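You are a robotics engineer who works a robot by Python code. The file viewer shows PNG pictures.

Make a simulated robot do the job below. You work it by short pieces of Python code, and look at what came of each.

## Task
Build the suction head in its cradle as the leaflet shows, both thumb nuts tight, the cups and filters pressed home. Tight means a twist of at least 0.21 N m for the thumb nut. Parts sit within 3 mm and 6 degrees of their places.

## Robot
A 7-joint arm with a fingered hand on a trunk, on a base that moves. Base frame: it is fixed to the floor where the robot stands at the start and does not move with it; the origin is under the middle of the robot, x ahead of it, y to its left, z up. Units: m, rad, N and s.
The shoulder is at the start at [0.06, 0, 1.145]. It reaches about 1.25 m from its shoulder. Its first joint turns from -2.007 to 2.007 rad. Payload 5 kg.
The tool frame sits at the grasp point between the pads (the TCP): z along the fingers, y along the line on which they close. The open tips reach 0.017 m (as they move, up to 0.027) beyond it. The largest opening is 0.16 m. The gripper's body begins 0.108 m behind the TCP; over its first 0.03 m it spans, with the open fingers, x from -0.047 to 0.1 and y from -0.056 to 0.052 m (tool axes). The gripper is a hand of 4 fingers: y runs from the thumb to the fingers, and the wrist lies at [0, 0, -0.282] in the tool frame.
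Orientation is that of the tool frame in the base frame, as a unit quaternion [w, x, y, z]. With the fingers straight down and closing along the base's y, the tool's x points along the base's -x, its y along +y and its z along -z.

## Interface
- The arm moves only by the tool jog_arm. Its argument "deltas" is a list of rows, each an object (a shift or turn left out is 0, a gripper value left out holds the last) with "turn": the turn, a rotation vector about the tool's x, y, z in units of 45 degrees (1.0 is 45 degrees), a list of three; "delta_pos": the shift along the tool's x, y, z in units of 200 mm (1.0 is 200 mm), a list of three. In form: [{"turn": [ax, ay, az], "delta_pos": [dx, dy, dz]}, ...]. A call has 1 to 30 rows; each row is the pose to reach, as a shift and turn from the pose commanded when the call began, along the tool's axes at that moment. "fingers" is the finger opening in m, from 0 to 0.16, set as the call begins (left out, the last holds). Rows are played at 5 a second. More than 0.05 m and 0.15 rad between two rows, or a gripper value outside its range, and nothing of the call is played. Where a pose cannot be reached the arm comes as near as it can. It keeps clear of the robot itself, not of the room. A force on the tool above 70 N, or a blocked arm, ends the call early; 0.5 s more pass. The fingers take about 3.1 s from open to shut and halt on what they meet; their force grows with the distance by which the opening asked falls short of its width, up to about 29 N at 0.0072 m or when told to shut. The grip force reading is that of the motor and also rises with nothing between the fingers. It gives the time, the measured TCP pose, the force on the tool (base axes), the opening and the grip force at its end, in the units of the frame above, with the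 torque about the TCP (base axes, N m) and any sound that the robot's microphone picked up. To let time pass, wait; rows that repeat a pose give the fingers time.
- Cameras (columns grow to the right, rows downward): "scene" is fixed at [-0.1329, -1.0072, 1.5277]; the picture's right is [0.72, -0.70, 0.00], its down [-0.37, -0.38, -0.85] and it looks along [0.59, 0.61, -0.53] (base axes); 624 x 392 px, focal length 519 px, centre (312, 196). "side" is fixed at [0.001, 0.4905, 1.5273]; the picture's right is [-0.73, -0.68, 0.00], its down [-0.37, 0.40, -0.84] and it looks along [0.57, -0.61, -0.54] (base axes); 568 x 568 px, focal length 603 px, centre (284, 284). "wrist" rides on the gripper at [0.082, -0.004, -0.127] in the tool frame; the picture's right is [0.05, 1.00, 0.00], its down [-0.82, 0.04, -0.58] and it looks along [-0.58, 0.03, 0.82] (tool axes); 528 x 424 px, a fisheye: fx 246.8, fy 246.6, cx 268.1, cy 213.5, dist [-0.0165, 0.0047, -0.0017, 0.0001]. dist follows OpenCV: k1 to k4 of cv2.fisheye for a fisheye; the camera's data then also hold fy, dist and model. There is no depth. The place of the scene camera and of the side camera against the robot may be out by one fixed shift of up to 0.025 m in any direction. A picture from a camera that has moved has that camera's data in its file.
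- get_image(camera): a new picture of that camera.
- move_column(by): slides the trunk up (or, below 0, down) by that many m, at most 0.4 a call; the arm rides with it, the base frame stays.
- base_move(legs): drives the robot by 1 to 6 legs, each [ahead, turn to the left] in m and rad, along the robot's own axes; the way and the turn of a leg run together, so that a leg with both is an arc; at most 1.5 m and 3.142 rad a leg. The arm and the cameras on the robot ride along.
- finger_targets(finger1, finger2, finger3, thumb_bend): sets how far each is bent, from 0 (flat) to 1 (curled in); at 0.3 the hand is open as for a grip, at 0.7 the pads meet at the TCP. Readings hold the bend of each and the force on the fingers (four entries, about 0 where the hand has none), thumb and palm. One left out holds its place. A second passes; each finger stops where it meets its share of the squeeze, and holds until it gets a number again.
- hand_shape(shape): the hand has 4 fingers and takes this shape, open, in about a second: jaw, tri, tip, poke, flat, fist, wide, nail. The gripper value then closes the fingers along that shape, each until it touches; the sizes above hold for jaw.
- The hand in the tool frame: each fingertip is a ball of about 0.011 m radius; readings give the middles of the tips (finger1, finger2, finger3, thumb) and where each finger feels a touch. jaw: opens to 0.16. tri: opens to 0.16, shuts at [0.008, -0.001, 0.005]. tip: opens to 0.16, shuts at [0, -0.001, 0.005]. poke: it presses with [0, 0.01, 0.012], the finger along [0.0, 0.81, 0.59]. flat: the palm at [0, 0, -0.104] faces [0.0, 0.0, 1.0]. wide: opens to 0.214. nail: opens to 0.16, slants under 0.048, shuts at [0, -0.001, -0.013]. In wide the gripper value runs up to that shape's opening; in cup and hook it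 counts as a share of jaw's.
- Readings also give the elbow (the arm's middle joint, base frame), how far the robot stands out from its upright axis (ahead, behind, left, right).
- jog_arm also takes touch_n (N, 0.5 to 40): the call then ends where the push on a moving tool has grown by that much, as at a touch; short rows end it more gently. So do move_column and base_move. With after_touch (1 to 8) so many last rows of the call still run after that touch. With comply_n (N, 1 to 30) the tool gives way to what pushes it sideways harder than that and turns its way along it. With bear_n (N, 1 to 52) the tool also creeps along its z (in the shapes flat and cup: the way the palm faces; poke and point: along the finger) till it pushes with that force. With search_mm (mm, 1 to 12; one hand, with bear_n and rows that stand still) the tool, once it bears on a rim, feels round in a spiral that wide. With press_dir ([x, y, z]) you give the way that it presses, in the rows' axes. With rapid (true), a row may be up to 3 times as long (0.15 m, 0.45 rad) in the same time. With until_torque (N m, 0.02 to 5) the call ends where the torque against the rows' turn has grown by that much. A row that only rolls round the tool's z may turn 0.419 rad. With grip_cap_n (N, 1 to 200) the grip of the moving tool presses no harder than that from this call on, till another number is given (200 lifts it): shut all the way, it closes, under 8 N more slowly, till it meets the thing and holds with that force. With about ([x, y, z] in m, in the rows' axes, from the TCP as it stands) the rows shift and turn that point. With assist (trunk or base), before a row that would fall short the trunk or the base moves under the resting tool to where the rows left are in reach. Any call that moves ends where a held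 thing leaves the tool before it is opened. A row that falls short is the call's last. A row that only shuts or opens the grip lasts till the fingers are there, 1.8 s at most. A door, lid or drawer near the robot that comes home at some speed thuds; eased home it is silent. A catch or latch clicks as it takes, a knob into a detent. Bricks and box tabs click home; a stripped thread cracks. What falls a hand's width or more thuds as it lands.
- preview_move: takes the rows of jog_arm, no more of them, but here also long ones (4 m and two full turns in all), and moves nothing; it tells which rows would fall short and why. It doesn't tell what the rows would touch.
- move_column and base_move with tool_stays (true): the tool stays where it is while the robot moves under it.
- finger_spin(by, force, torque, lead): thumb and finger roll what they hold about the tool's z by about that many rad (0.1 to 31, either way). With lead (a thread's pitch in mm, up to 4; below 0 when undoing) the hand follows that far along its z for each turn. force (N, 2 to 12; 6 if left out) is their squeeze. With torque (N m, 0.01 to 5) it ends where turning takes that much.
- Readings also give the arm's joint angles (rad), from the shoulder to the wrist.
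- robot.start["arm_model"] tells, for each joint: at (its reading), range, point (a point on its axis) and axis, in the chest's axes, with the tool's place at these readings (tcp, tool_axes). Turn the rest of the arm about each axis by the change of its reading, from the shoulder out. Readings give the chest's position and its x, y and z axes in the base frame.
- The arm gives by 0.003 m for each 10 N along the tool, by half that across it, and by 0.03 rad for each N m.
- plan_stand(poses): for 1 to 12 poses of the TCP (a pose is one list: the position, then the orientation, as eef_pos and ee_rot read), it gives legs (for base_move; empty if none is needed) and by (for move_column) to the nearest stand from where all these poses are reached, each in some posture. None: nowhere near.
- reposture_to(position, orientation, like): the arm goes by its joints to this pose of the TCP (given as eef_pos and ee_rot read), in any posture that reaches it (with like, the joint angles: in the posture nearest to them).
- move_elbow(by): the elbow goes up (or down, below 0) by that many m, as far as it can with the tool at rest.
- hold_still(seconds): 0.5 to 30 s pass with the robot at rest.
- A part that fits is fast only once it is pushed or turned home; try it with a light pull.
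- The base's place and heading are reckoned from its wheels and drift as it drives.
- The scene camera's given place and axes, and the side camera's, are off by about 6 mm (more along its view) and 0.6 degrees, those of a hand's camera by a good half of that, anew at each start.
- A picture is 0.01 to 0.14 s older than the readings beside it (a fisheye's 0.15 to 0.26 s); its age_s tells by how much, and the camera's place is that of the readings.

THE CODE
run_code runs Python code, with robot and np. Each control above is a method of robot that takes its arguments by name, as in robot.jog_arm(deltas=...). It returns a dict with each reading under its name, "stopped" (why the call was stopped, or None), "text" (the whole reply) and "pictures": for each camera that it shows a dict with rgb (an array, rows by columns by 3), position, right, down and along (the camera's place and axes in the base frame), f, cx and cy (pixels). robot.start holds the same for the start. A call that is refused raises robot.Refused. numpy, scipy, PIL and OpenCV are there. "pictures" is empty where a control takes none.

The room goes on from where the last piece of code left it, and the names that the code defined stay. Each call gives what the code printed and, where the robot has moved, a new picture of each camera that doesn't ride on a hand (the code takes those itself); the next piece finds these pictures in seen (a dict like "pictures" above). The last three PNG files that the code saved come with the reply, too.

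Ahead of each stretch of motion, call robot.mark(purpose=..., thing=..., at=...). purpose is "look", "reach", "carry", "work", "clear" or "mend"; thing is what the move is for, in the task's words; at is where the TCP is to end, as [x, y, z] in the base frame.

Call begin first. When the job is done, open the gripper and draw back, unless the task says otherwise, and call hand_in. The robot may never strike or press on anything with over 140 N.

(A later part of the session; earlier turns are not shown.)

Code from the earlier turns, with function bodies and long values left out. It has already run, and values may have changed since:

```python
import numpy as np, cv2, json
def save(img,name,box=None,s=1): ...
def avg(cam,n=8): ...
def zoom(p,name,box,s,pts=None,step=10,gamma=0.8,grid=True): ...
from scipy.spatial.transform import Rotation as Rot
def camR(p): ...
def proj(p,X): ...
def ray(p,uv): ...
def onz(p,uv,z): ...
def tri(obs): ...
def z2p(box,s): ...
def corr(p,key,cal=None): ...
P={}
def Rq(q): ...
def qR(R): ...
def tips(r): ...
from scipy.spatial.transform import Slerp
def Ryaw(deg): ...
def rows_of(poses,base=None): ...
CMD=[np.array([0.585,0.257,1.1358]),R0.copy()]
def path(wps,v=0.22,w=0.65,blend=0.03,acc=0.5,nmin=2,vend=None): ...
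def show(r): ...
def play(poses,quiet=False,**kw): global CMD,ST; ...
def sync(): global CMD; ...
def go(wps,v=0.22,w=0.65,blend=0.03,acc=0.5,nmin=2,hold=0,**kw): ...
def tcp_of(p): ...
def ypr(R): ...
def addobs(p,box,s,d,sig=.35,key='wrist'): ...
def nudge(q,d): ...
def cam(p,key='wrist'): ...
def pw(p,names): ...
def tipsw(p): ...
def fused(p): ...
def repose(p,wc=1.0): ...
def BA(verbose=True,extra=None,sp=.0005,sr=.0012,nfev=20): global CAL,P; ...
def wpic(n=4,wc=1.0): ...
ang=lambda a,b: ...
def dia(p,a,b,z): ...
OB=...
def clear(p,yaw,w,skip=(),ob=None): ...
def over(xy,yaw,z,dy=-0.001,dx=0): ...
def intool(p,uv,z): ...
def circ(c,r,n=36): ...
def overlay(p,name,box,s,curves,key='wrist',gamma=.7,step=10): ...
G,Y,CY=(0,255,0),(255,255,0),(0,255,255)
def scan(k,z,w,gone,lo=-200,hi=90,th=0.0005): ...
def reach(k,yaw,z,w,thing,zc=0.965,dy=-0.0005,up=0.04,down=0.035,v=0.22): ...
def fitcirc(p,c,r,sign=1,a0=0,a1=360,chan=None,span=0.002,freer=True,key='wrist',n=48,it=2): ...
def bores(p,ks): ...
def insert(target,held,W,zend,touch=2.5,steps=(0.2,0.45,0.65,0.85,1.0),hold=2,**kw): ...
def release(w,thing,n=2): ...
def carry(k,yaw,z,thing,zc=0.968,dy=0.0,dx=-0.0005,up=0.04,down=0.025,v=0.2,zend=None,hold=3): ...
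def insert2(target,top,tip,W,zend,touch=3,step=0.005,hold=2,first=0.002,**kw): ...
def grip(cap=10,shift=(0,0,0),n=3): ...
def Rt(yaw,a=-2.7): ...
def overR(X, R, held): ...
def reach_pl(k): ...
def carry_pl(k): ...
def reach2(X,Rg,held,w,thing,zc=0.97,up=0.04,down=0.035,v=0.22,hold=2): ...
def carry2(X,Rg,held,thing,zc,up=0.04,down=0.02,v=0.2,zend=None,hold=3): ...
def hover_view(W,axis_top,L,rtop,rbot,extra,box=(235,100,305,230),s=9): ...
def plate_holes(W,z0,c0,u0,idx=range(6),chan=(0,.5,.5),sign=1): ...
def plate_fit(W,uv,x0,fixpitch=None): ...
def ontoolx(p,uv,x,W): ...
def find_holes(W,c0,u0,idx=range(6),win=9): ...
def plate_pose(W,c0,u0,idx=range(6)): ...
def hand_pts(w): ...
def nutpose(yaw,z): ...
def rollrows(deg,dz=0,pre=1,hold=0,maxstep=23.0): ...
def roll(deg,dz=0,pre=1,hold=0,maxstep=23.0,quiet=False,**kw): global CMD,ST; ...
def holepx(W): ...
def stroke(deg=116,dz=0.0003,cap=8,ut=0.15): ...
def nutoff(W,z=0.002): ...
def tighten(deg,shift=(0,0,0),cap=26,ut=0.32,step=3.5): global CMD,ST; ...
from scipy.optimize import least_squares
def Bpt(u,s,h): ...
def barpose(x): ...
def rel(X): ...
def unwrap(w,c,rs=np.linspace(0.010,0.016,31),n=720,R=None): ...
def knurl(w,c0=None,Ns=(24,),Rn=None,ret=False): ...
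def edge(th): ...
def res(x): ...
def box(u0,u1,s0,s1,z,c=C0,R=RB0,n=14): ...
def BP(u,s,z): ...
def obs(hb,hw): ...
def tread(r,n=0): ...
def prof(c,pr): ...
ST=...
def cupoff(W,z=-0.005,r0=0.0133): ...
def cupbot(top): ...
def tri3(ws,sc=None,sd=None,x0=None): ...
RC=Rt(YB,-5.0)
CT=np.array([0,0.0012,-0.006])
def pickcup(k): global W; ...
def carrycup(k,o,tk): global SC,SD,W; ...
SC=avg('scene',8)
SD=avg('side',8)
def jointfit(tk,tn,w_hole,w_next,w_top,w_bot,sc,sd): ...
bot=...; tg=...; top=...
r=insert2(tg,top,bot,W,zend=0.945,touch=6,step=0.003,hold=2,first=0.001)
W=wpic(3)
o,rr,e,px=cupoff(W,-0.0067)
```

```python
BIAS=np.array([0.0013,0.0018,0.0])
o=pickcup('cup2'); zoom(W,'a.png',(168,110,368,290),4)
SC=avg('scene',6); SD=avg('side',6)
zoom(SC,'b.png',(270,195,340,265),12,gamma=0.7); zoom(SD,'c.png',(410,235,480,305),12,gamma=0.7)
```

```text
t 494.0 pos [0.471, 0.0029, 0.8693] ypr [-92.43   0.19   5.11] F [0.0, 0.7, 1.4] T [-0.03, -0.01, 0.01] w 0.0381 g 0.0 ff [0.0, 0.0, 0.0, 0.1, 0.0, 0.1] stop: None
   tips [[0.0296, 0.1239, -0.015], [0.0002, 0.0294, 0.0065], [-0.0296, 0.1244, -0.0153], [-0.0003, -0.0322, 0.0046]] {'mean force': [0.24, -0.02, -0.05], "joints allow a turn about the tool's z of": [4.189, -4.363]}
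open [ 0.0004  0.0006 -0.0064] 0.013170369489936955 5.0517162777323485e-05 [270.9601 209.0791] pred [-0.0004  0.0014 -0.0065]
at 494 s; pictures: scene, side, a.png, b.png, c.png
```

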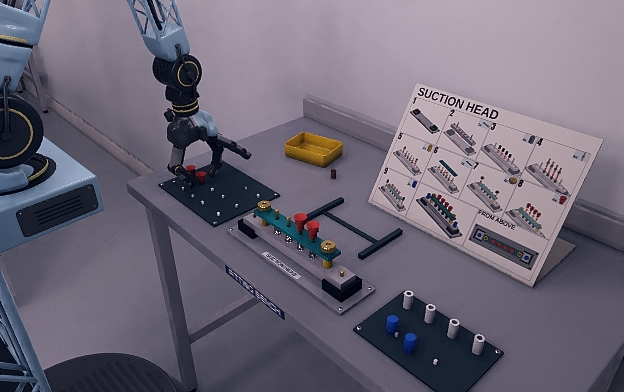

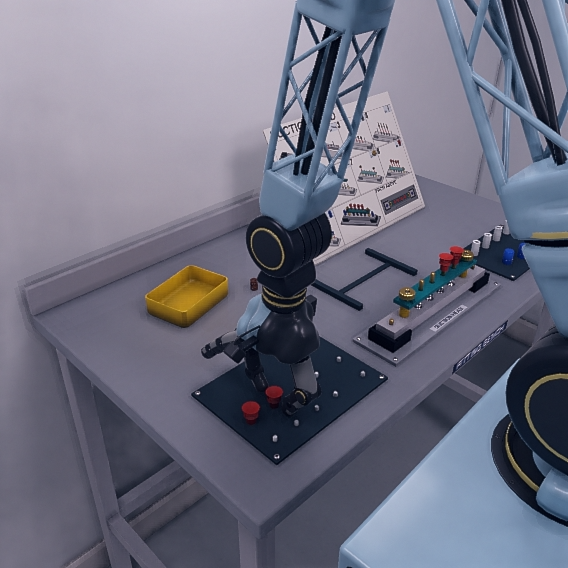

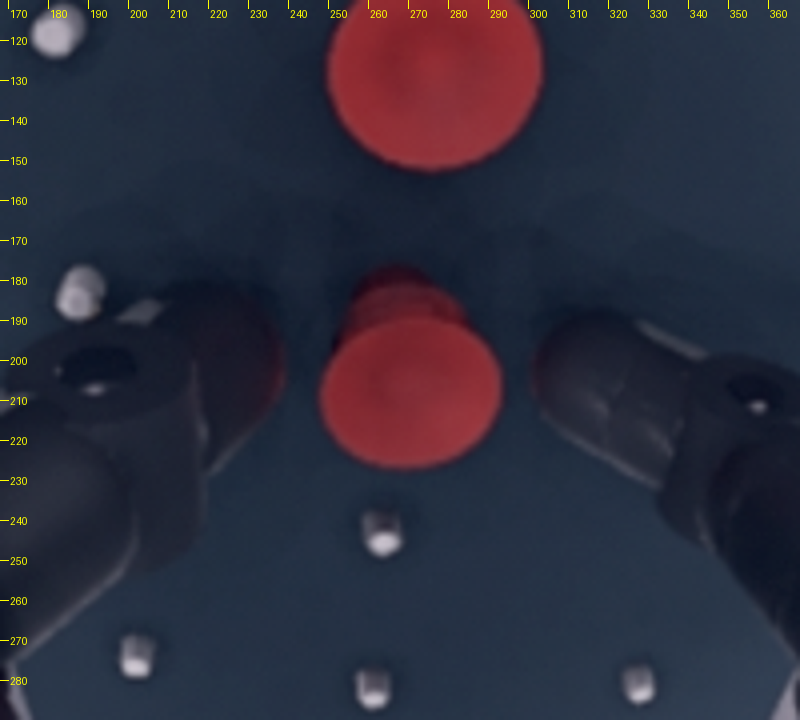

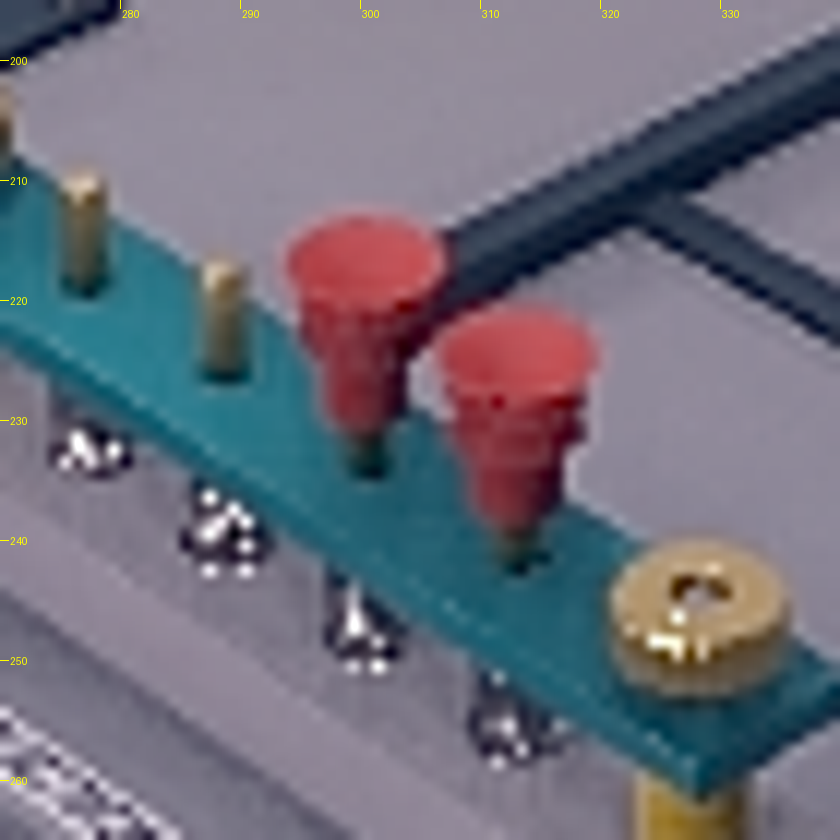

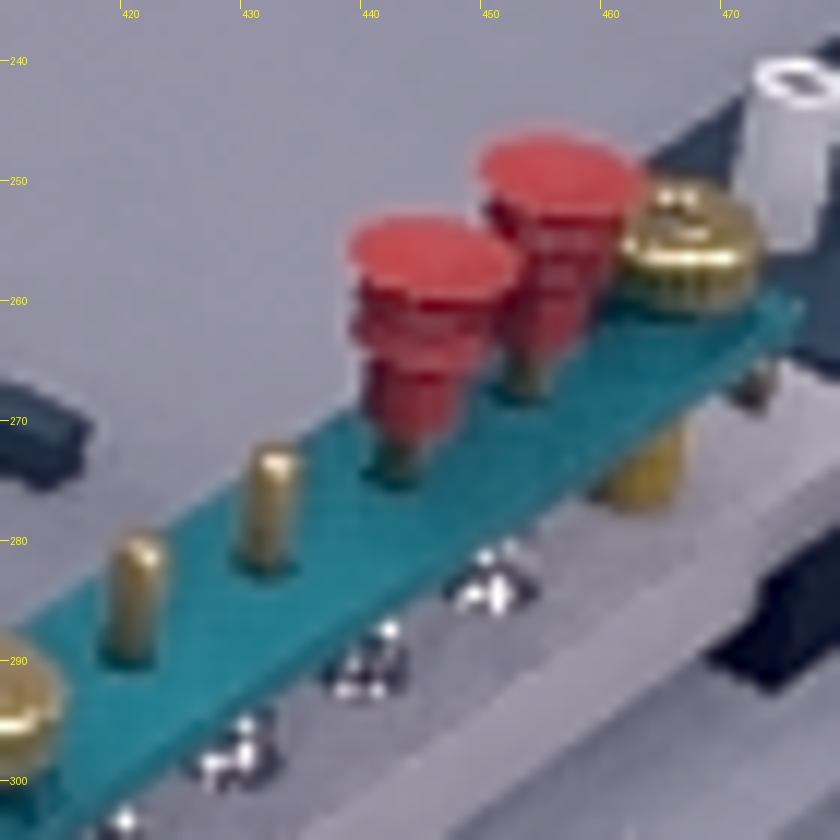

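```python
o=carrycup('cup2',o,'T2')
if o is not None:
    SC=avg('scene',8); SD=avg('side',8)
    zoom(SC,'b.png',(273,190,303,230),20,gamma=0.6,step=5); zoom(SD,'c.png',(419,245,449,287),20,gamma=0.6,step=5); zoom(W,'a.png',(245,120,300,230),9,gamma=0.6,step=5)
    t,R=W['tcp']; c=t+R@o
    for nm,cc in(('wrist',cam(W)),('scene',cam(SC,'scene')),('side',cam(SD,'side'))): print(nm,np.round(proj(cc,np.array([c,c-[0,0,0.0275],P['T2'],P['T2']-[0,0,0.0205],P['T1']])),1).tolist())
```

```text
t 496.5 pos [0.4702, 0.004, 0.8702] ypr [-92.43   0.19   5.11] F [0.1, 0.3, -0.8] T [0.02, 0.0, 0.02] w 0.0169 g 12.5 ff [0.0, 10.3, 0.1, 0.0, 10.5, 0.0] stop: None
   tips [[0.0295, 0.1001, 0.0028], [-0.0005, 0.018, 0.0051], [-0.0299, 0.0981, 0.0047], [-0.0003, -0.0195, 0.0033]] {'mean force': [-0.32, -0.11, 0.16], 'touch': [None, [0.0016, 0.0109, 0.0049], None, [0.0006, -0.0102, 0.0053]], "joints allow a turn about the tool's z of": [4.189, -4.363]}
held [-0.0003  0.0018 -0.0063] 0.013322092484695652 [272.9419 209.9014]
t 500.4 pos [0.4297, -0.3677, 0.9742] ypr [-92.35   0.02   5.11] F [-0.5, -0.3, -0.1] T [-0.03, -0.02, -0.01] w 0.0165 g 11.4 ff [0.0, 10.1, 0.1, 0.1, 10.3, 0.0] stop: None
   tips [[0.0306, 0.0955, 0.0044], [-0.0005, 0.018, 0.0051], [-0.0301, 0.0952, 0.0035], [-0.0003, -0.0195, 0.0033]] {'mean force': [0.01, -0.02, -0.1], 'touch': [None, [0.0017, 0.0101, 0.0044], None, [0.0014, -0.009, 0.0048]], "joints allow a turn about the tool's z of": [4.887, -3.142]}
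hover [-0.0001  0.0018 -0.0061] 0.013228937823407163 [272.9718 209.5022]
tcp [ 0.4296 -0.368   0.9746]
axis in tool [-0.0001  0.0018 -0.0061] [[272.9718 209.5022]]
axis in tool [-0.0001 -0.0006  0.021 ] [[268.5606 186.8488]]
wrist [[273.0, 209.5], [268.5, 186.6], [266.7, 178.6], [264.4, 167.0], [269.9, 130.9]]
scene [[287.5, 199.7], [287.9, 211.5], [288.4, 217.4], [288.7, 225.9], [276.9, 210.2]]
side [[436.1, 253.3], [434.0, 266.6], [433.2, 272.9], [431.6, 282.4], [421.7, 280.3]]
at 500 s; pictures: scene, side, b.png, c.png, a.png
```

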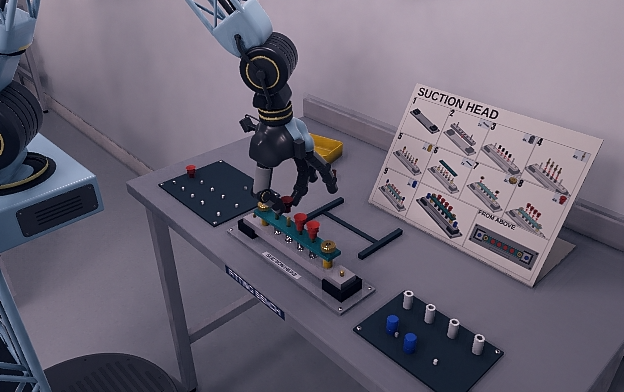

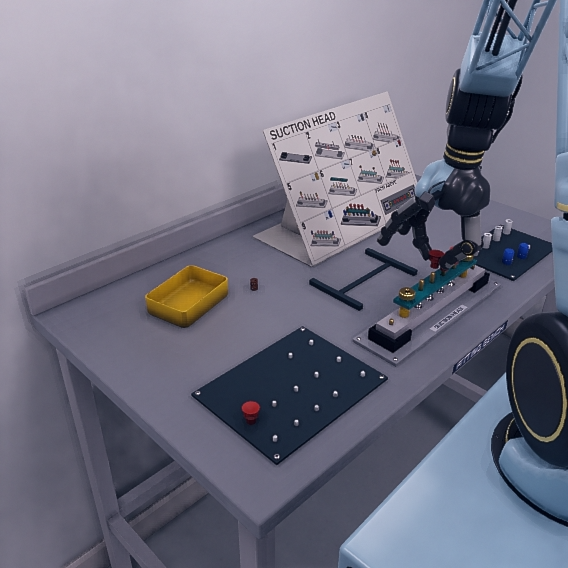

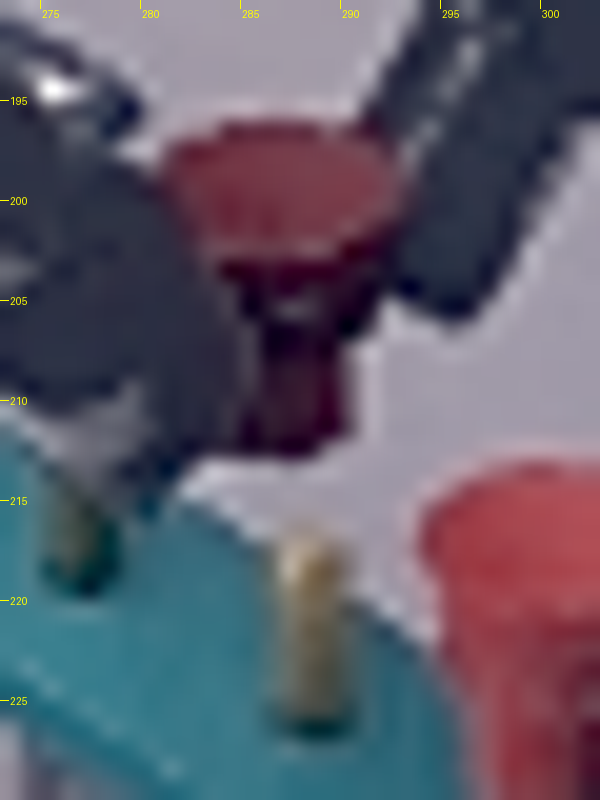

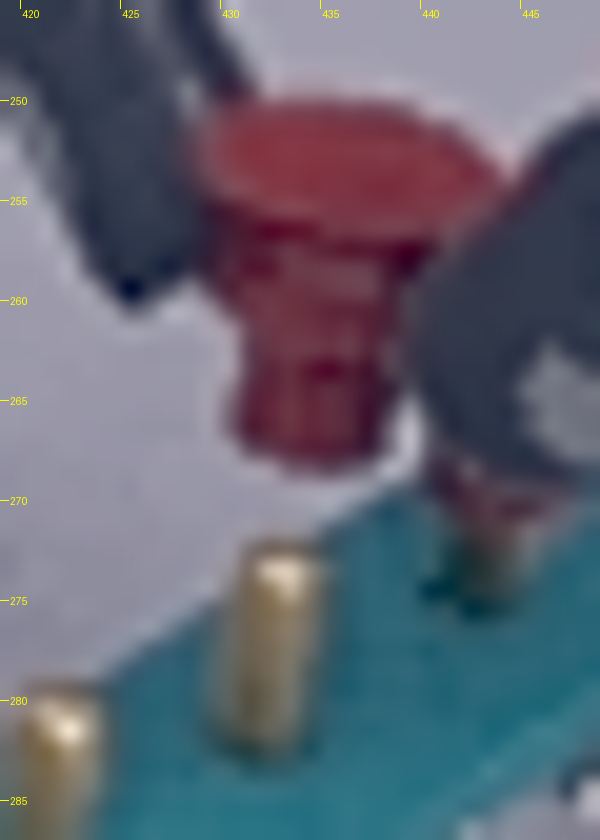

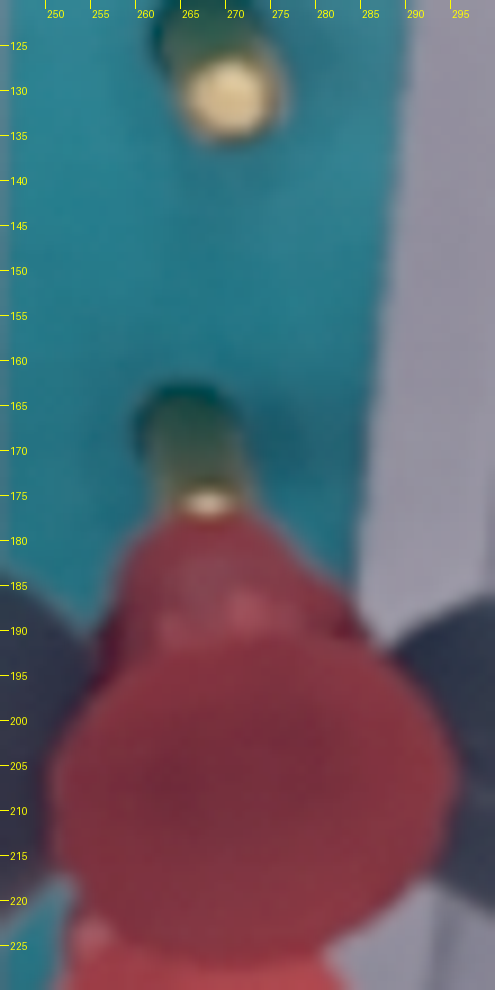

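```python
tg,top,bot=jointfit('T2','T1',(265.6,167.3),(270.5,131),(272.97,209.5),(268.2,185.5),[(287.2,199.4),(287.2,211.2),(288.4,217.5)],[(436.3,253.4),(434.4,266.7),(433.2,273)])
print(tg,top,bot)
r=insert2(tg,top,bot,W,zend=0.945,touch=6,step=0.003,hold=2,first=0.001)
print('heard',r.get('heard'))
W=wpic(3); o,rr,e,px=cupoff(W,-0.0067); print(o,rr,px); t,R=W['tcp']
hover_view(W,o,0.0275,0.0133,0.007,[(circ(P['T2'],0.00375),G)],box=(235,125,305,230),s=7)
```

```text
d [-0.0006 -0.     -0.0001] axis [ 0.0003 -0.0008  0.0275] bot-stem [-0.0009  0.0022  0.0144] stem [ 0.4309 -0.3692  0.9395] [-0.4 -0.2  0.3  0.1  0.  -0.  -0.   0.1 -0.1  0.1 -0.  -0.   0.1 -0.   0.1 -0.1 -0.3  0.1  0.  -0.1 -0.2 -0.  -0.   0.  -0.1 -0.   0. ]
[ 0.4315 -0.3692  0.9395] [ 0.0003  0.0018 -0.0067] [ 0.0011 -0.0009  0.0207]
corr mm [ 0.72 -1.65] tilt deg [-1.62 -0.53  0.  ] dz 0.0296
t 503.2 pos [0.4286, -0.3701, 0.9507] ypr [-92.34  -1.26   5.78] F [0.2, -0.8, 3.4] T [0.02, 0.03, 0.0] w 0.0165 g 12.1 ff [0.1, 10.7, 0.1, 0.0, 10.6, 0.0] stop: stopped in row 11: the force on the tool changed by as much as was asked; the commanded pose now lies on the row's line, as far along as the tool got
   tips [[0.0306, 0.0955, 0.0044], [-0.0005, 0.018, 0.0051], [-0.0301, 0.0952, 0.0035], [-0.0003, -0.0195, 0.0033]] {'touch': [None, [0.002, 0.0108, 0.0056], None, [0.002, -0.0099, 0.0053]], "joints allow a turn about the tool's z of": [4.887, -3.142], 'heard': 'snap', 'stopped in row 11': "the force on the tool changed by as much as was asked; the commanded pose now lies on the row's line, as far along as the tool got"}
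heard snap
[-0.0005  0.002  -0.0065] 0.013329141122148051 [273.2343 210.4829]
tcp [ 0.4291 -0.3701  0.9512]
axis in tool [-0.0005  0.002  -0.0065] [[273.2343 210.4829]]
axis in tool [ 0.0001 -0.0007  0.0209] [[268.3668 186.6753]]
at 503 s; pictures: scene, side, a.png, b.png, c.png
```

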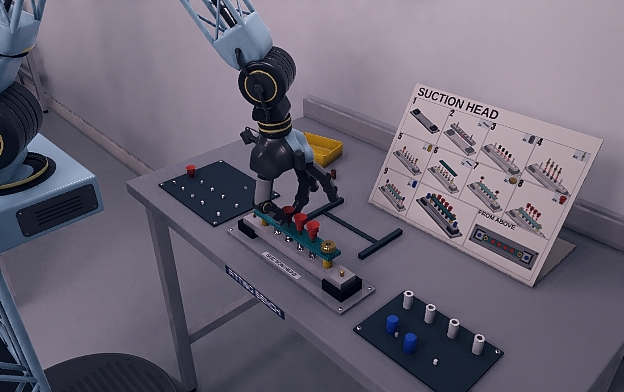

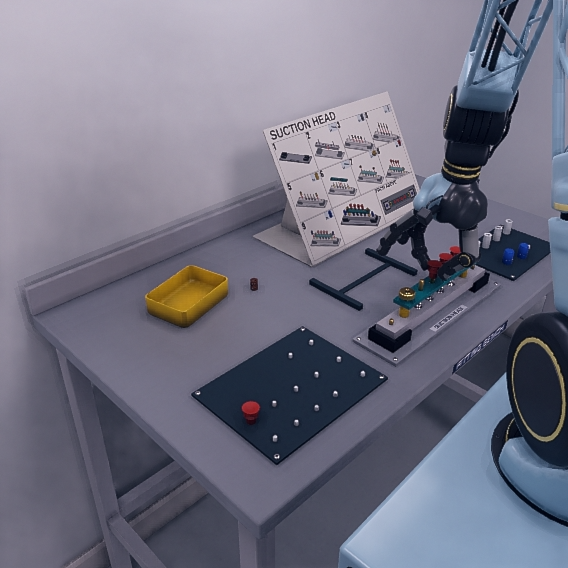

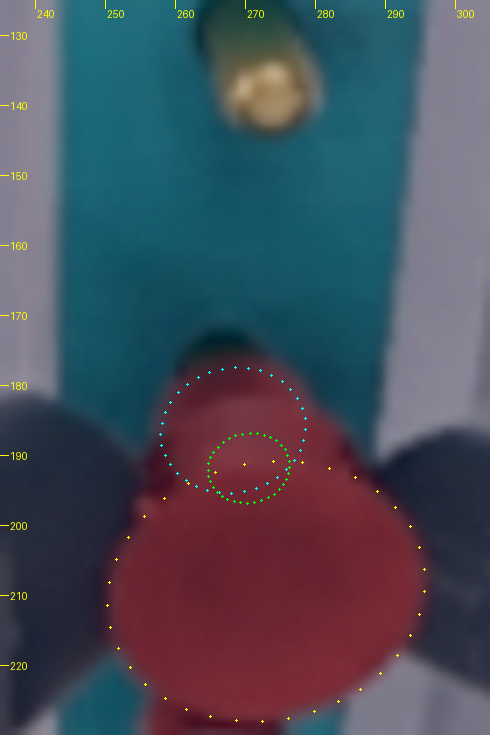

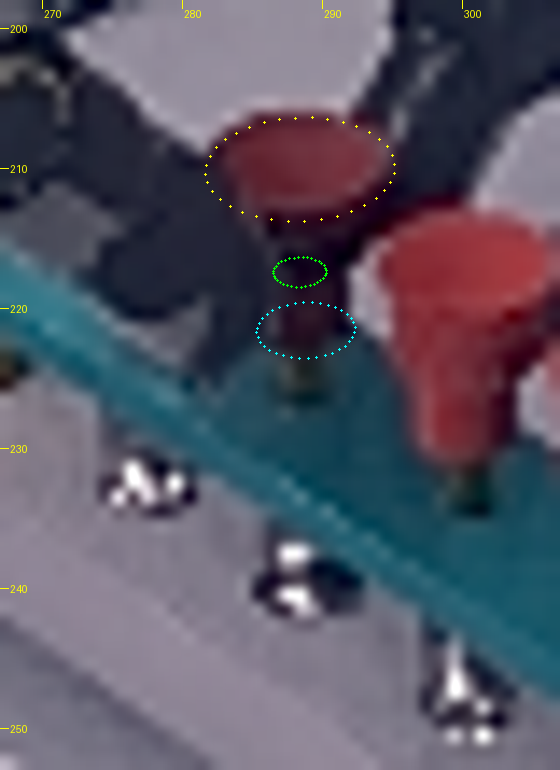

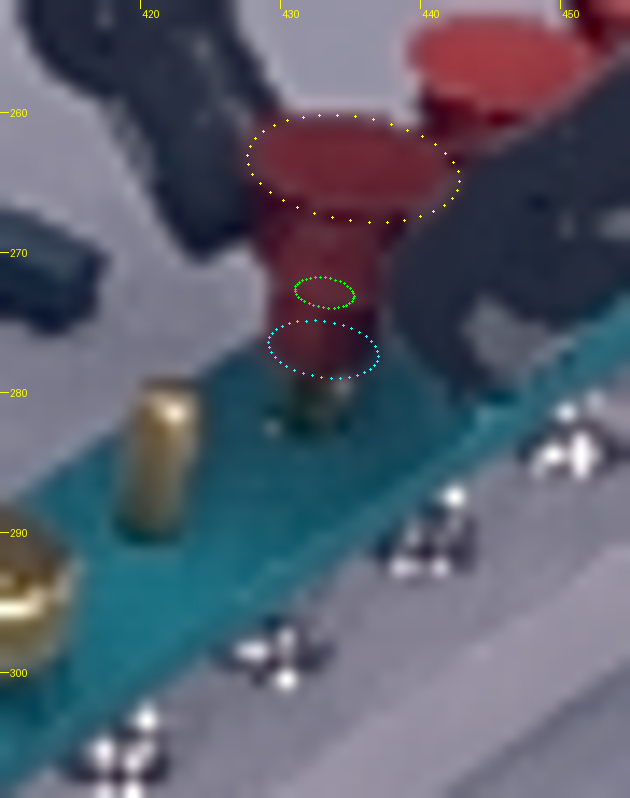

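```python
print(robot.preview_move(deltas=rows_of([(overR(P['cup1'],RC,CT),RC)]))['text'][:200])
o=pickcup('cup1'); zoom(W,'d.png',(168,110,368,290),4)
if np.linalg.norm(o[:2]-CT[:2])<0.004 and not ST['stopped']:
    o=carrycup('cup1',o,'T1')
    if o is not None:
        SC=avg('scene',8); SD=avg('side',8)
        zoom(SC,'b.png',(262,183,292,223),20,gamma=0.6,step=5); zoom(SD,'c.png',(408,252,438,294),20,gamma=0.6,step=5); zoom(W,'a.png',(245,110,300,230),9,gamma=0.6,step=5)
        t,R=W['tcp']; c=t+R@o
        for nm,cc in(('wrist',cam(W)),('scene',cam(SC,'scene')),('side',cam(SD,'side'))): print(nm,np.round(proj(cc,np.array([c,c-[0,0,0.0275],P['T1'],P['T1']-[0,0,0.0205],P['SL']])),1).tolist())
```

```text
every row is in reach
fingertips at the last pose, as now bent (base frame): [[0.569, 0.077, 0.875], [0.49, 0.05, 0.866], [0.565, 0.017, 0.875], [0.452, 0.051, 0.864]]
t 508.7 pos [0.4703, 0.0513, 0.8712] ypr [-92.34   0.19   5.1 ] F [-0.1, 0.0, -1.5] T [-0.01, 0.02, -0.02] w 0.0386 g 0.1 ff [0.1, 0.0, 0.0, 0.0, 0.0, 0.1] stop: None
   tips [[0.03, 0.124, -0.0148], [0.0, 0.0292, 0.0057], [-0.0301, 0.1254, -0.0149], [-0.0005, -0.0321, 0.0038]] {'mean force': [0.18, 0.34, 0.21], "joints allow a turn about the tool's z of": [4.014, -4.363]}
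open [-0.0004  0.0021 -0.0049] 0.01322469166954554 5.0382308826497124e-05 [273.3248 208.8897] pred [-0.0008  0.0027 -0.0051]
t 511.5 pos [0.4728, 0.05, 0.872] ypr [-92.34   0.19   5.1 ] F [0.4, -1.0, 0.1] T [-0.01, -0.02, -0.03] w 0.0171 g 11.6 ff [0.1, 9.5, 0.0, 0.0, 9.4, 0.0] stop: None
   tips [[0.0306, 0.0951, 0.0055], [-0.0011, 0.0167, 0.0059], [-0.0296, 0.0983, 0.0042], [-0.0002, -0.0214, 0.0043]] {'mean force': [-0.1, 0.2, -0.06], 'touch': [None, [0.0025, 0.0093, 0.0047], None, [0.0038, -0.0124, 0.0036]], "joints allow a turn about the tool's z of": [4.014, -4.363]}
held [ 0.001  -0.0002 -0.0049] 0.013239514258681372 [269.5266 206.616 ]
t 515.4 pos [0.4308, -0.3354, 0.9759] ypr [-92.2   -0.23   5.03] F [-0.3, 0.5, 0.1] T [0.0, 0.02, 0.0] w 0.0171 g 11.9 ff [0.1, 9.7, 0.1, 0.0, 9.4, 0.1] stop: None
   tips [[0.0306, 0.0951, 0.0055], [-0.0011, 0.0167, 0.0059], [-0.0299, 0.0953, 0.0052], [0.0004, -0.021, 0.003]] {'mean force': [-0.04, -0.21, -0.37], 'touch': [None, [0.0021, 0.0087, 0.0043], None, [0.003, -0.012, 0.004]], "joints allow a turn about the tool's z of": [4.712, -3.316]}
hover [ 0.0018  0.0002 -0.0049] 0.01287736839951276 [270.4049 205.5958]
tcp [ 0.4317 -0.3345  0.9759]
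axis in tool [ 0.0018  0.0002 -0.0049] [[270.4049 205.5958]]
axis in tool [ 0.0018 -0.0022  0.0222] [[266.3885 183.4236]]
wrist [[270.4, 205.6], [266.4, 183.2], [265.9, 174.7], [263.7, 163.4], [268.6, 115.9]]
scene [[275.6, 193.0], [276.2, 204.6], [276.9, 210.2], [277.4, 218.6], [264.3, 205.1]]
side [[425.0, 260.6], [423.0, 274.0], [421.7, 280.3], [420.2, 289.9], [407.2, 292.8]]
at 515 s; pictures: scene, side, b.png, c.png, a.png
```

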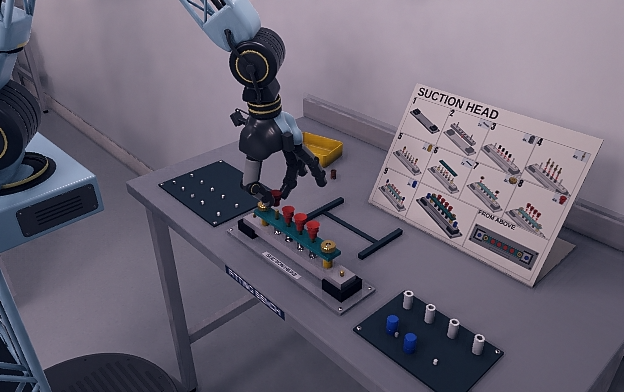

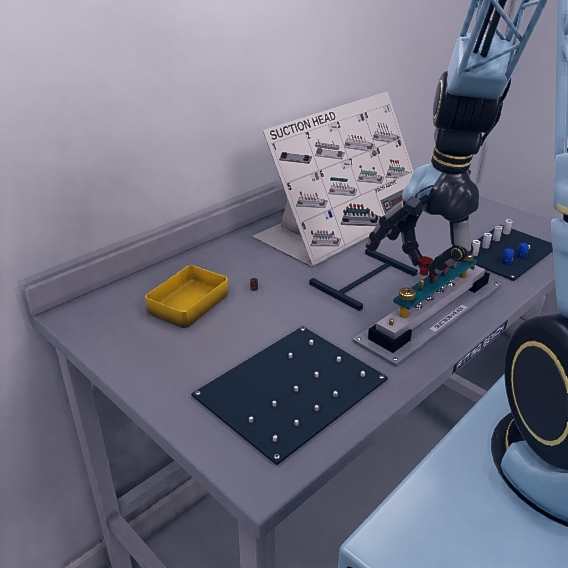

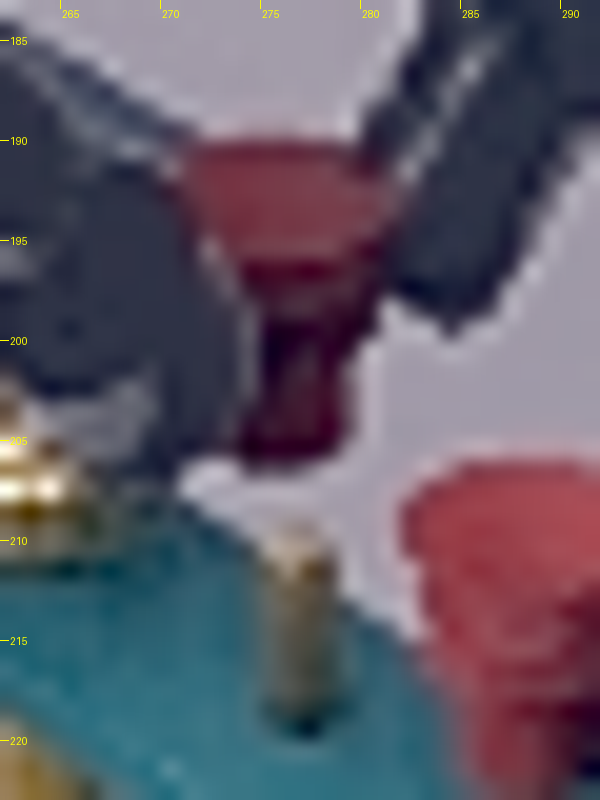

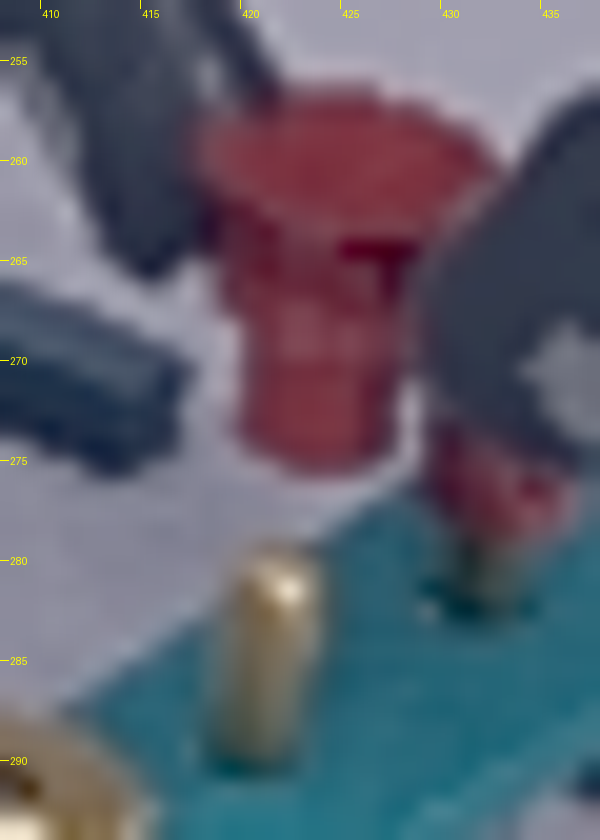

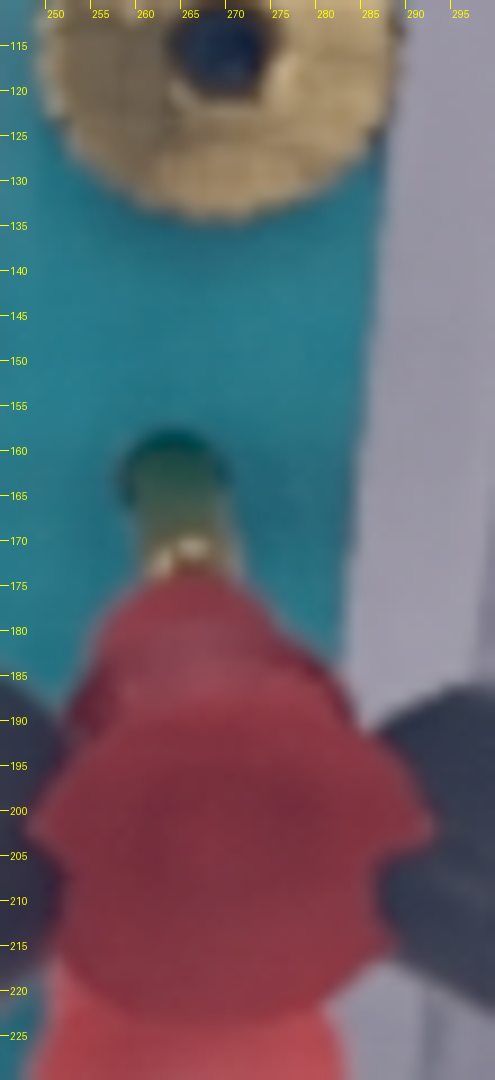

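```python
tg,top,bot=jointfit('T1','SL',(264.3,163),(269.2,115.5),(270.6,205.8),(266,182.3),[(275.8,192.9),(276.2,204.5),(276.9,210.2)],[(425.3,260.2),(423.8,273.7),(421.8,280.4)])
print(tg,top,bot)
r=insert2(tg,top,bot,W,zend=0.946,touch=6,step=0.003,hold=2,first=0.001)
print('heard',r.get('heard'))
W=wpic(3); o,rr,e,px=cupoff(W,-0.005); print(o,rr,px); t,R=W['tcp']
hover_view(W,o,0.0275,0.0133,0.007,[(circ(P['T1'],0.00375),G)],box=(235,125,305,230),s=7)
SC=avg('scene',8); zoom(SC,'a.png',(360,280,500,380),8,gamma=0.7)
```

```text
d [-0.0004 -0.0006  0.0006] axis [ 0.0004 -0.0008  0.0275] bot-stem [-0.0015  0.0008  0.0143] stem [ 0.4324 -0.3335  0.9396] [-0.1 -0.1  0.  -0.   0.  -0.  -0.   0.1 -0.1  0.  -0.3 -0.   0.2  0.1  0.2  0.  -0.5  0.2 -0.  -0.2 -0.1 -0.2  0.2 -0.  -0.2  0.   0. ]
[ 0.4328 -0.3329  0.939 ] [ 0.0016  0.0004 -0.0049] [ 0.0024 -0.0025  0.0225]
corr mm [ 1.22 -0.15] tilt deg [-1.62 -0.83  0.  ] dz 0.0299
t 518.1 pos [0.4333, -0.3337, 0.9541] ypr [-92.19  -1.59   5.95] F [0.4, -0.3, 2.9] T [0.0, 0.03, -0.06] w 0.0176 g 12.1 ff [0.1, 10.3, 0.1, 0.0, 10.3, 0.0] stop: stopped in row 11: the force on the tool changed by as much as was asked; the commanded pose now lies on the row's line, as far along as the tool got
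   tips [[0.0306, 0.0951, 0.0055], [-0.0011, 0.0167, 0.0059], [-0.0299, 0.0953, 0.0052], [0.0004, -0.021, 0.003]] {'touch': [None, [0.0016, 0.0087, 0.0058], None, [0.0029, -0.0118, 0.005]], "joints allow a turn about the tool's z of": [4.712, -3.316], 'heard': 'snap', 'stopped in row 11': "the force on the tool changed by as much as was asked; the commanded pose now lies on the row's line, as far along as the tool got"}
heard snap
[ 0.0006  0.0006 -0.005 ] 0.013281020788768434 [270.8496 207.2823]
tcp [ 0.4332 -0.3341  0.9535]
axis in tool [ 0.0006  0.0006 -0.005 ] [[270.8496 207.2823]]
axis in tool [ 0.0014 -0.0023  0.0224] [[266.1677 183.8624]]
at 518 s; pictures: scene, side, b.png, c.png, a.png
```

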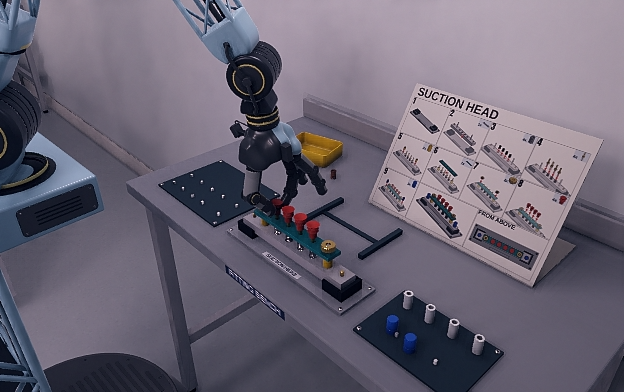

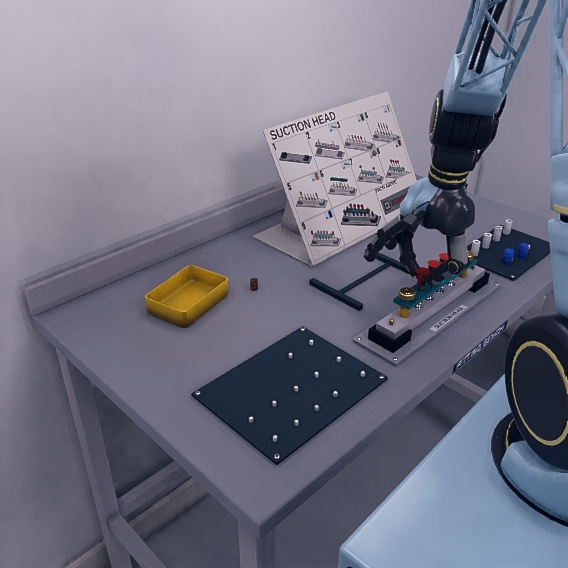

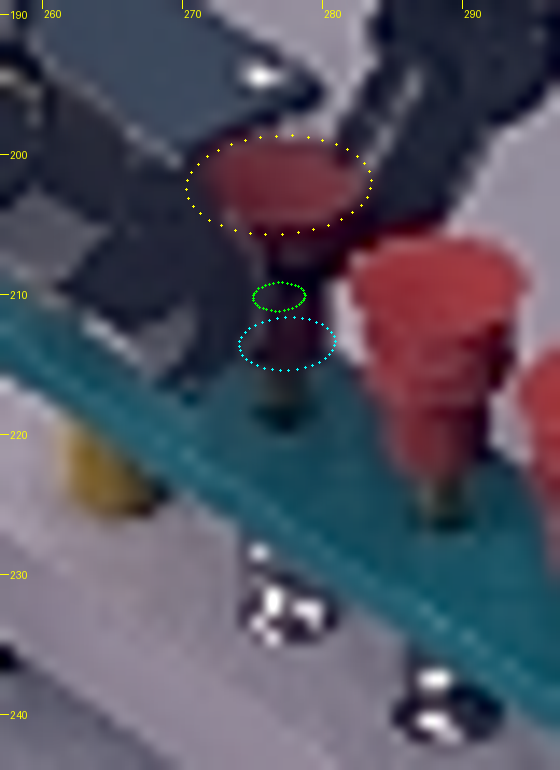

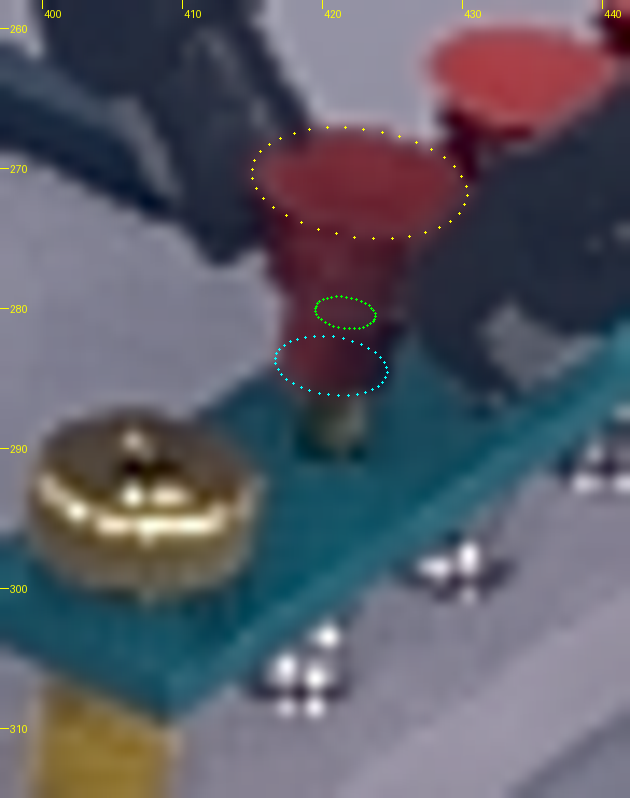

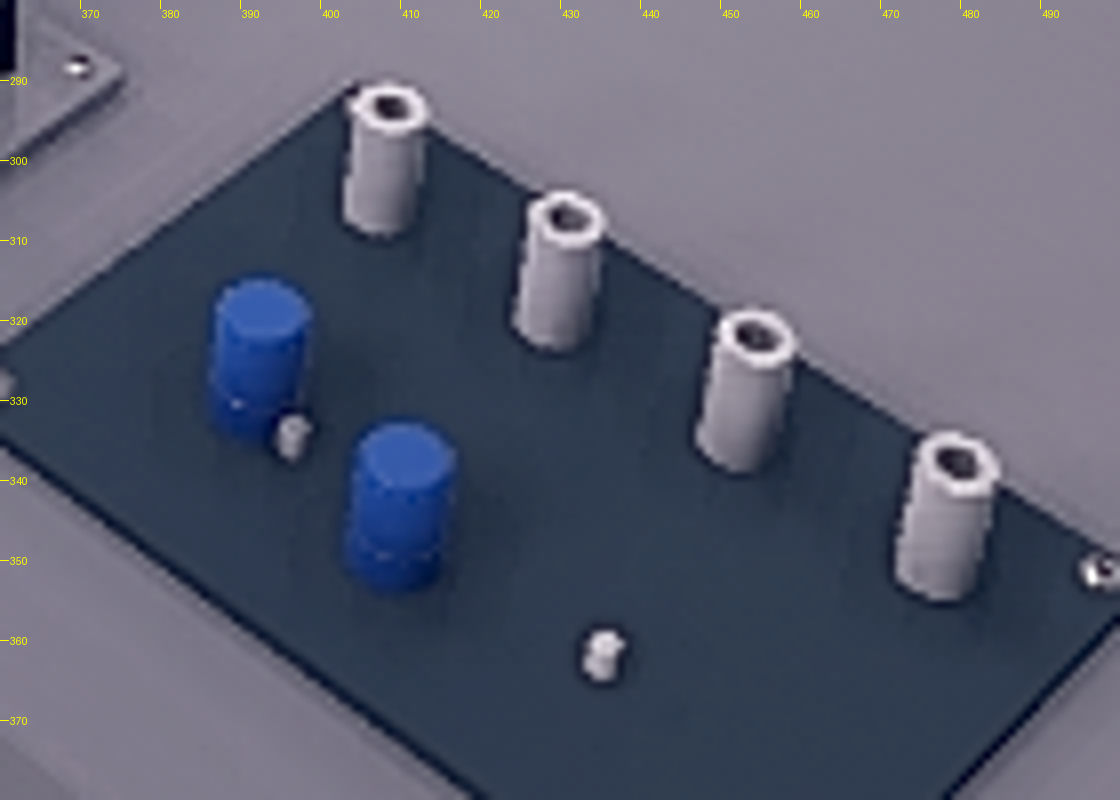

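```python
cs=cam(SC,'scene')
for i,q in enumerate([(396.6,333),(435.6,360)]): X=onz(cs,q,0.857); X=np.ravel(X); OB['pegR%d'%i]=(X[:2].copy(),0.0035,0.857); print(X)
for i,q in enumerate([(408.7,293.4),(430.7,307.2),(454.5,322),(479.7,337.6)]): X=np.ravel(onz(cs,q,0.880)); print(X,P['pl%d'%(i+1)]); OB['hold%d'%i]=(P['pl%d'%(i+1)][:2].copy(),0.008,0.8805)
for k,q in(('fi1',(393,318.2)),('fi2',(410.8,337))): print(k,np.ravel(onz(cs,q,0.878)),P[k]); OB[k]=(P[k][:2].copy(),0.01,0.878)
for z in(0.874,0.877):
    scan('fi1',z,0.030,[],lo=-200,hi=0); scan('fi2',z,0.030,['fi1'],lo=-200,hi=0)
```

```text
[ 0.4031 -0.6656  0.857 ]
[ 0.4006 -0.7451  0.857 ]
[ 0.4756 -0.6354  0.88  ] [ 0.4759 -0.6361  0.9183]
[ 0.4738 -0.6833  0.88  ] [ 0.4743 -0.6837  0.9184]
[ 0.4722 -0.7316  0.88  ] [ 0.4724 -0.7315  0.9184]
[ 0.4708 -0.7792  0.88  ] [ 0.4706 -0.779   0.9184]
fi1 [ 0.4086 -0.6519  0.878 ] [ 0.4074 -0.6523  0.8781]
fi2 [ 0.3952 -0.6983  0.878 ] [ 0.3955 -0.6976  0.878 ]
fi1 -108:6.3 -104:4.9 -100:3.0 -96:2.5 -92:3.5 -88:5.8 -84:9.1 -80:10.0 -76:9.8 -72:9.3 -68:8.5 -64:7.0 -60:5.8 -56:5.9 -52:5.5 -48:3.4 -44:1.4
fi2 -172:0.6 -168:2.7 -164:0.7 -108:2.3 -84:2.2 -52:2.3 -48:2.9 -20:1.2 -16:1.0 -12:1.0 -8:1.1 -4:1.5 0:1.9
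fi1 -144:2.1 -136:1.9 -108:6.6 -104:5.6 -100:3.8 -96:3.4 -92:4.4 -88:6.8 -84:10.1 -80:11.4 -76:11.3 -72:11.2 -68:10.0 -64:7.8 -60:6.7 -56:6.9 -52:6.0 -48:4.0 -44:2.1
fi2 -200:1.5 -196:1.5 -192:1.5 -188:1.5 -184:1.5 -180:1.5 -176:1.5 -172:2.3 -168:3.9 -164:0.7 -108:3.2 -84:3.0 -52:3.2 -48:2.9 -20:2.9 -16:3.1 -12:3.0 -8:3.1 -4:2.6 0:2.6
at 518 s; pictures: none, as the robot has not moved
```

```python
def clearR(p,R,w,skip=()):
    H=hand_pts(w); X=np.array(p)+H[:,:3]@R.T; best=(9,None,None)
    for k,(c,r,z) in OB.items():
        if k in skip: continue
        d=np.hypot(np.maximum(np.linalg.norm(X[:,:2]-c,axis=1)-r,0),np.maximum(X[:,2]-z,0))-H[:,3]
        if d.min()<best[0]: best=(round(d.min()*1000,1),k,np.round(H[d.argmin(),:3],3).tolist()) if d.min()*1000<best[0] or best[1] is None else best
    return best
def clearR(p,R,w,skip=()):
    H=hand_pts(w); X=np.array(p)+H[:,:3]@R.T; out=[]
    for k,(c,r,z) in OB.items():
        if k in skip: continue
        d=np.hypot(np.maximum(np.linalg.norm(X[:,:2]-c,axis=1)-r,0),np.maximum(X[:,2]-z,0))-H[:,3]
        out.append((round(d.min()*1000,1),k,np.round(H[d.argmin(),:3],3).tolist()))
    return min(out)
for yw in range(-116,-40,4):
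    R=Rt(yw,-3.5); print(yw,clearR(P['fi2']-R@[0,0,0.0],R,0.03,['fi1','fi2']),clearR(P['fi1']-R@[0,0,0.0],R,0.03,['fi1']))
```

```text
-116 (np.float64(-8.2), 'hold3', [-0.03, 0.101, 0.002]) (np.float64(-6.3), 'hold2', [-0.03, 0.094, 0.005])
-112 (np.float64(-1.6), 'hold3', [-0.03, 0.099, 0.003]) (np.float64(0.3), 'hold2', [-0.03, 0.093, 0.001])
-108 (np.float64(4.0), 'hold1', [0.03, 0.092, -0.002]) (np.float64(7.0), 'hold2', [-0.03, 0.093, 0.001])
-104 (np.float64(-0.3), 'hold2', [-0.03, 0.093, 0.001]) (np.float64(6.4), 'hold1', [-0.03, 0.092, -0.002])
-100 (np.float64(-3.9), 'hold2', [-0.03, 0.093, 0.001]) (np.float64(4.7), 'hold1', [-0.03, 0.092, -0.002])
-96 (np.float64(-5.3), 'hold2', [-0.03, 0.093, 0.001]) (np.float64(4.3), 'hold1', [-0.03, 0.092, -0.002])
-92 (np.float64(-4.0), 'hold2', [-0.03, 0.093, 0.001]) (np.float64(5.4), 'hold1', [-0.03, 0.092, -0.002])
-88 (np.float64(-0.6), 'hold2', [-0.03, 0.092, -0.002]) (np.float64(7.6), 'hold1', [-0.03, 0.091, -0.005])
-84 (np.float64(3.8), 'hold2', [-0.03, 0.092, -0.002]) (np.float64(10.8), 'hold1', [-0.03, 0.091, -0.005])
-80 (np.float64(-2.1), 'hold0', [0.03, 0.093, 0.001]) (np.float64(12.8), 'pegR0', [0.0, -0.028, 0.004])
-76 (np.float64(-8.7), 'hold0', [0.03, 0.094, 0.005]) (np.float64(12.0), 'pegR0', [0.0, -0.028, 0.004])
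-72 (np.float64(-11.0), 'hold0', [0.03, 0.098, 0.004]) (np.float64(11.3), 'pegR0', [0.0, -0.028, 0.004])
-68 (np.float64(-11.0), 'hold0', [0.03, 0.098, 0.004]) (np.float64(10.5), 'pegR0', [0.0, -0.028, 0.004])
-64 (np.float64(-8.9), 'hold0', [0.03, 0.098, 0.003]) (np.float64(8.6), 'hold0', [-0.03, 0.092, -0.002])
-60 (np.float64(-2.0), 'hold0', [0.03, 0.099, 0.003]) (np.float64(7.6), 'hold0', [-0.03, 0.092, -0.002])
-56 (np.float64(0.7), 'hold1', [-0.03, 0.092, -0.002]) (np.float64(7.7), 'fi2', [0.0, -0.031, -0.004])
-52 (np.float64(4.0), 'hold1', [-0.03, 0.092, -0.002]) (np.float64(5.6), 'fi2', [0.0, -0.031, -0.004])
-48 (np.float64(2.9), 'hold0', [-0.03, 0.1, 0.003]) (np.float64(3.5), 'fi2', [0.0, -0.031, -0.004])
-44 (np.float64(-4.1), 'hold0', [-0.03, 0.099, 0.003]) (np.float64(1.4), 'fi2', [0.0, -0.032, -0.007])
at 518 s; pictures: none, as the robot has not moved
```

```python
print(np.array(ST['eef_pos'])-CMD[0])
BIAS=np.array([0.0007,0.0008,0.0])
RF=Rt(-82,-3.2); FT=np.array([0,0.0,-0.002])
release(0.036,'cup',1)
g=overR(P['fi1'],RF,FT); p=CMD[0].copy(); Rp=CMD[1]; sl=Slerp([0,1],Rot.from_matrix([Rp,RF])); d=(g-p)[:2]; d/=np.linalg.norm(d)
robot.mark(purpose='reach',thing='filter',at=g.tolist())
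wps=[(np.r_[p[:2],0.986],Rp),(np.r_[p[:2]+d*0.04,0.994],sl(.1).as_matrix()),(np.r_[p[:2]+d*0.17,0.99],sl(.55).as_matrix()),(np.r_[g[:2]-d*0.02,0.945],sl(.97).as_matrix()),(np.r_[g[:2],0.92],RF),(g,RF)]
ps=path(wps,v=0.22,acc=0.35,blend=[0.015,0.02,0.05,0.02,0.012]); r=play(ps+[ps[-1]]*2)
W=wpic(3); t,R=W['tcp']
def fioff(W,z=-0.002,r0=0.0098):
    t,R=W['tcp']; c=t+R@np.array([0,0,z]); ch=[0,1,0.3]
    c,rr,e=fitcirc(W,c,r0,sign=-1,span=0.004,chan=ch); c,rr,e=fitcirc(W,c,rr,sign=-1,span=0.001,chan=ch)
    return R.T@(c-t),rr,e,proj(cam(W),c)[0]
z=(R.T@(P['fi1']-t))[2]; o,rr,e,px=fioff(W,z); print(o,rr,e,px,R.T@(P['fi1']-t)); c=t+R@o
overlay(W,'a.png',(210,145,330,245),8,[(circ(c,rr),Y),(circ(c-[0,0,0.03],rr),CY)])
SC=avg('scene',6); SD=avg('side',6)
zoom(SC,'b.png',(235,185,365,305),8,gamma=0.7); zoom(SD,'c.png',(365,235,500,355),8,gamma=0.7)
```

```text
[0.0004 0.0024 0.    ]
t 523.0 pos [0.4051, -0.6517, 0.8756] ypr [-82.3   -0.07   3.41] F [0.4, -0.4, -0.6] T [0.02, 0.01, 0.01] w 0.0362 g 0.0 ff [0.2, 0.0, 0.0, 0.0, 0.0, 0.1] stop: None
   tips [[0.0303, 0.1253, -0.0152], [-0.0002, 0.0283, 0.0058], [-0.0308, 0.1236, -0.0142], [-0.0001, -0.0319, 0.0039]] {'mean force': [-0.3, 0.01, -0.59], "joints allow a turn about the tool's z of": [5.061, -2.443]}
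[-0.0014  0.0015 -0.0025] 0.008764950685898209 0.0002039040691268278 [272.1558 207.9598] [-0.0008  0.0009 -0.0026]
at 523 s; pictures: scene, side, a.png, b.png, c.png
```

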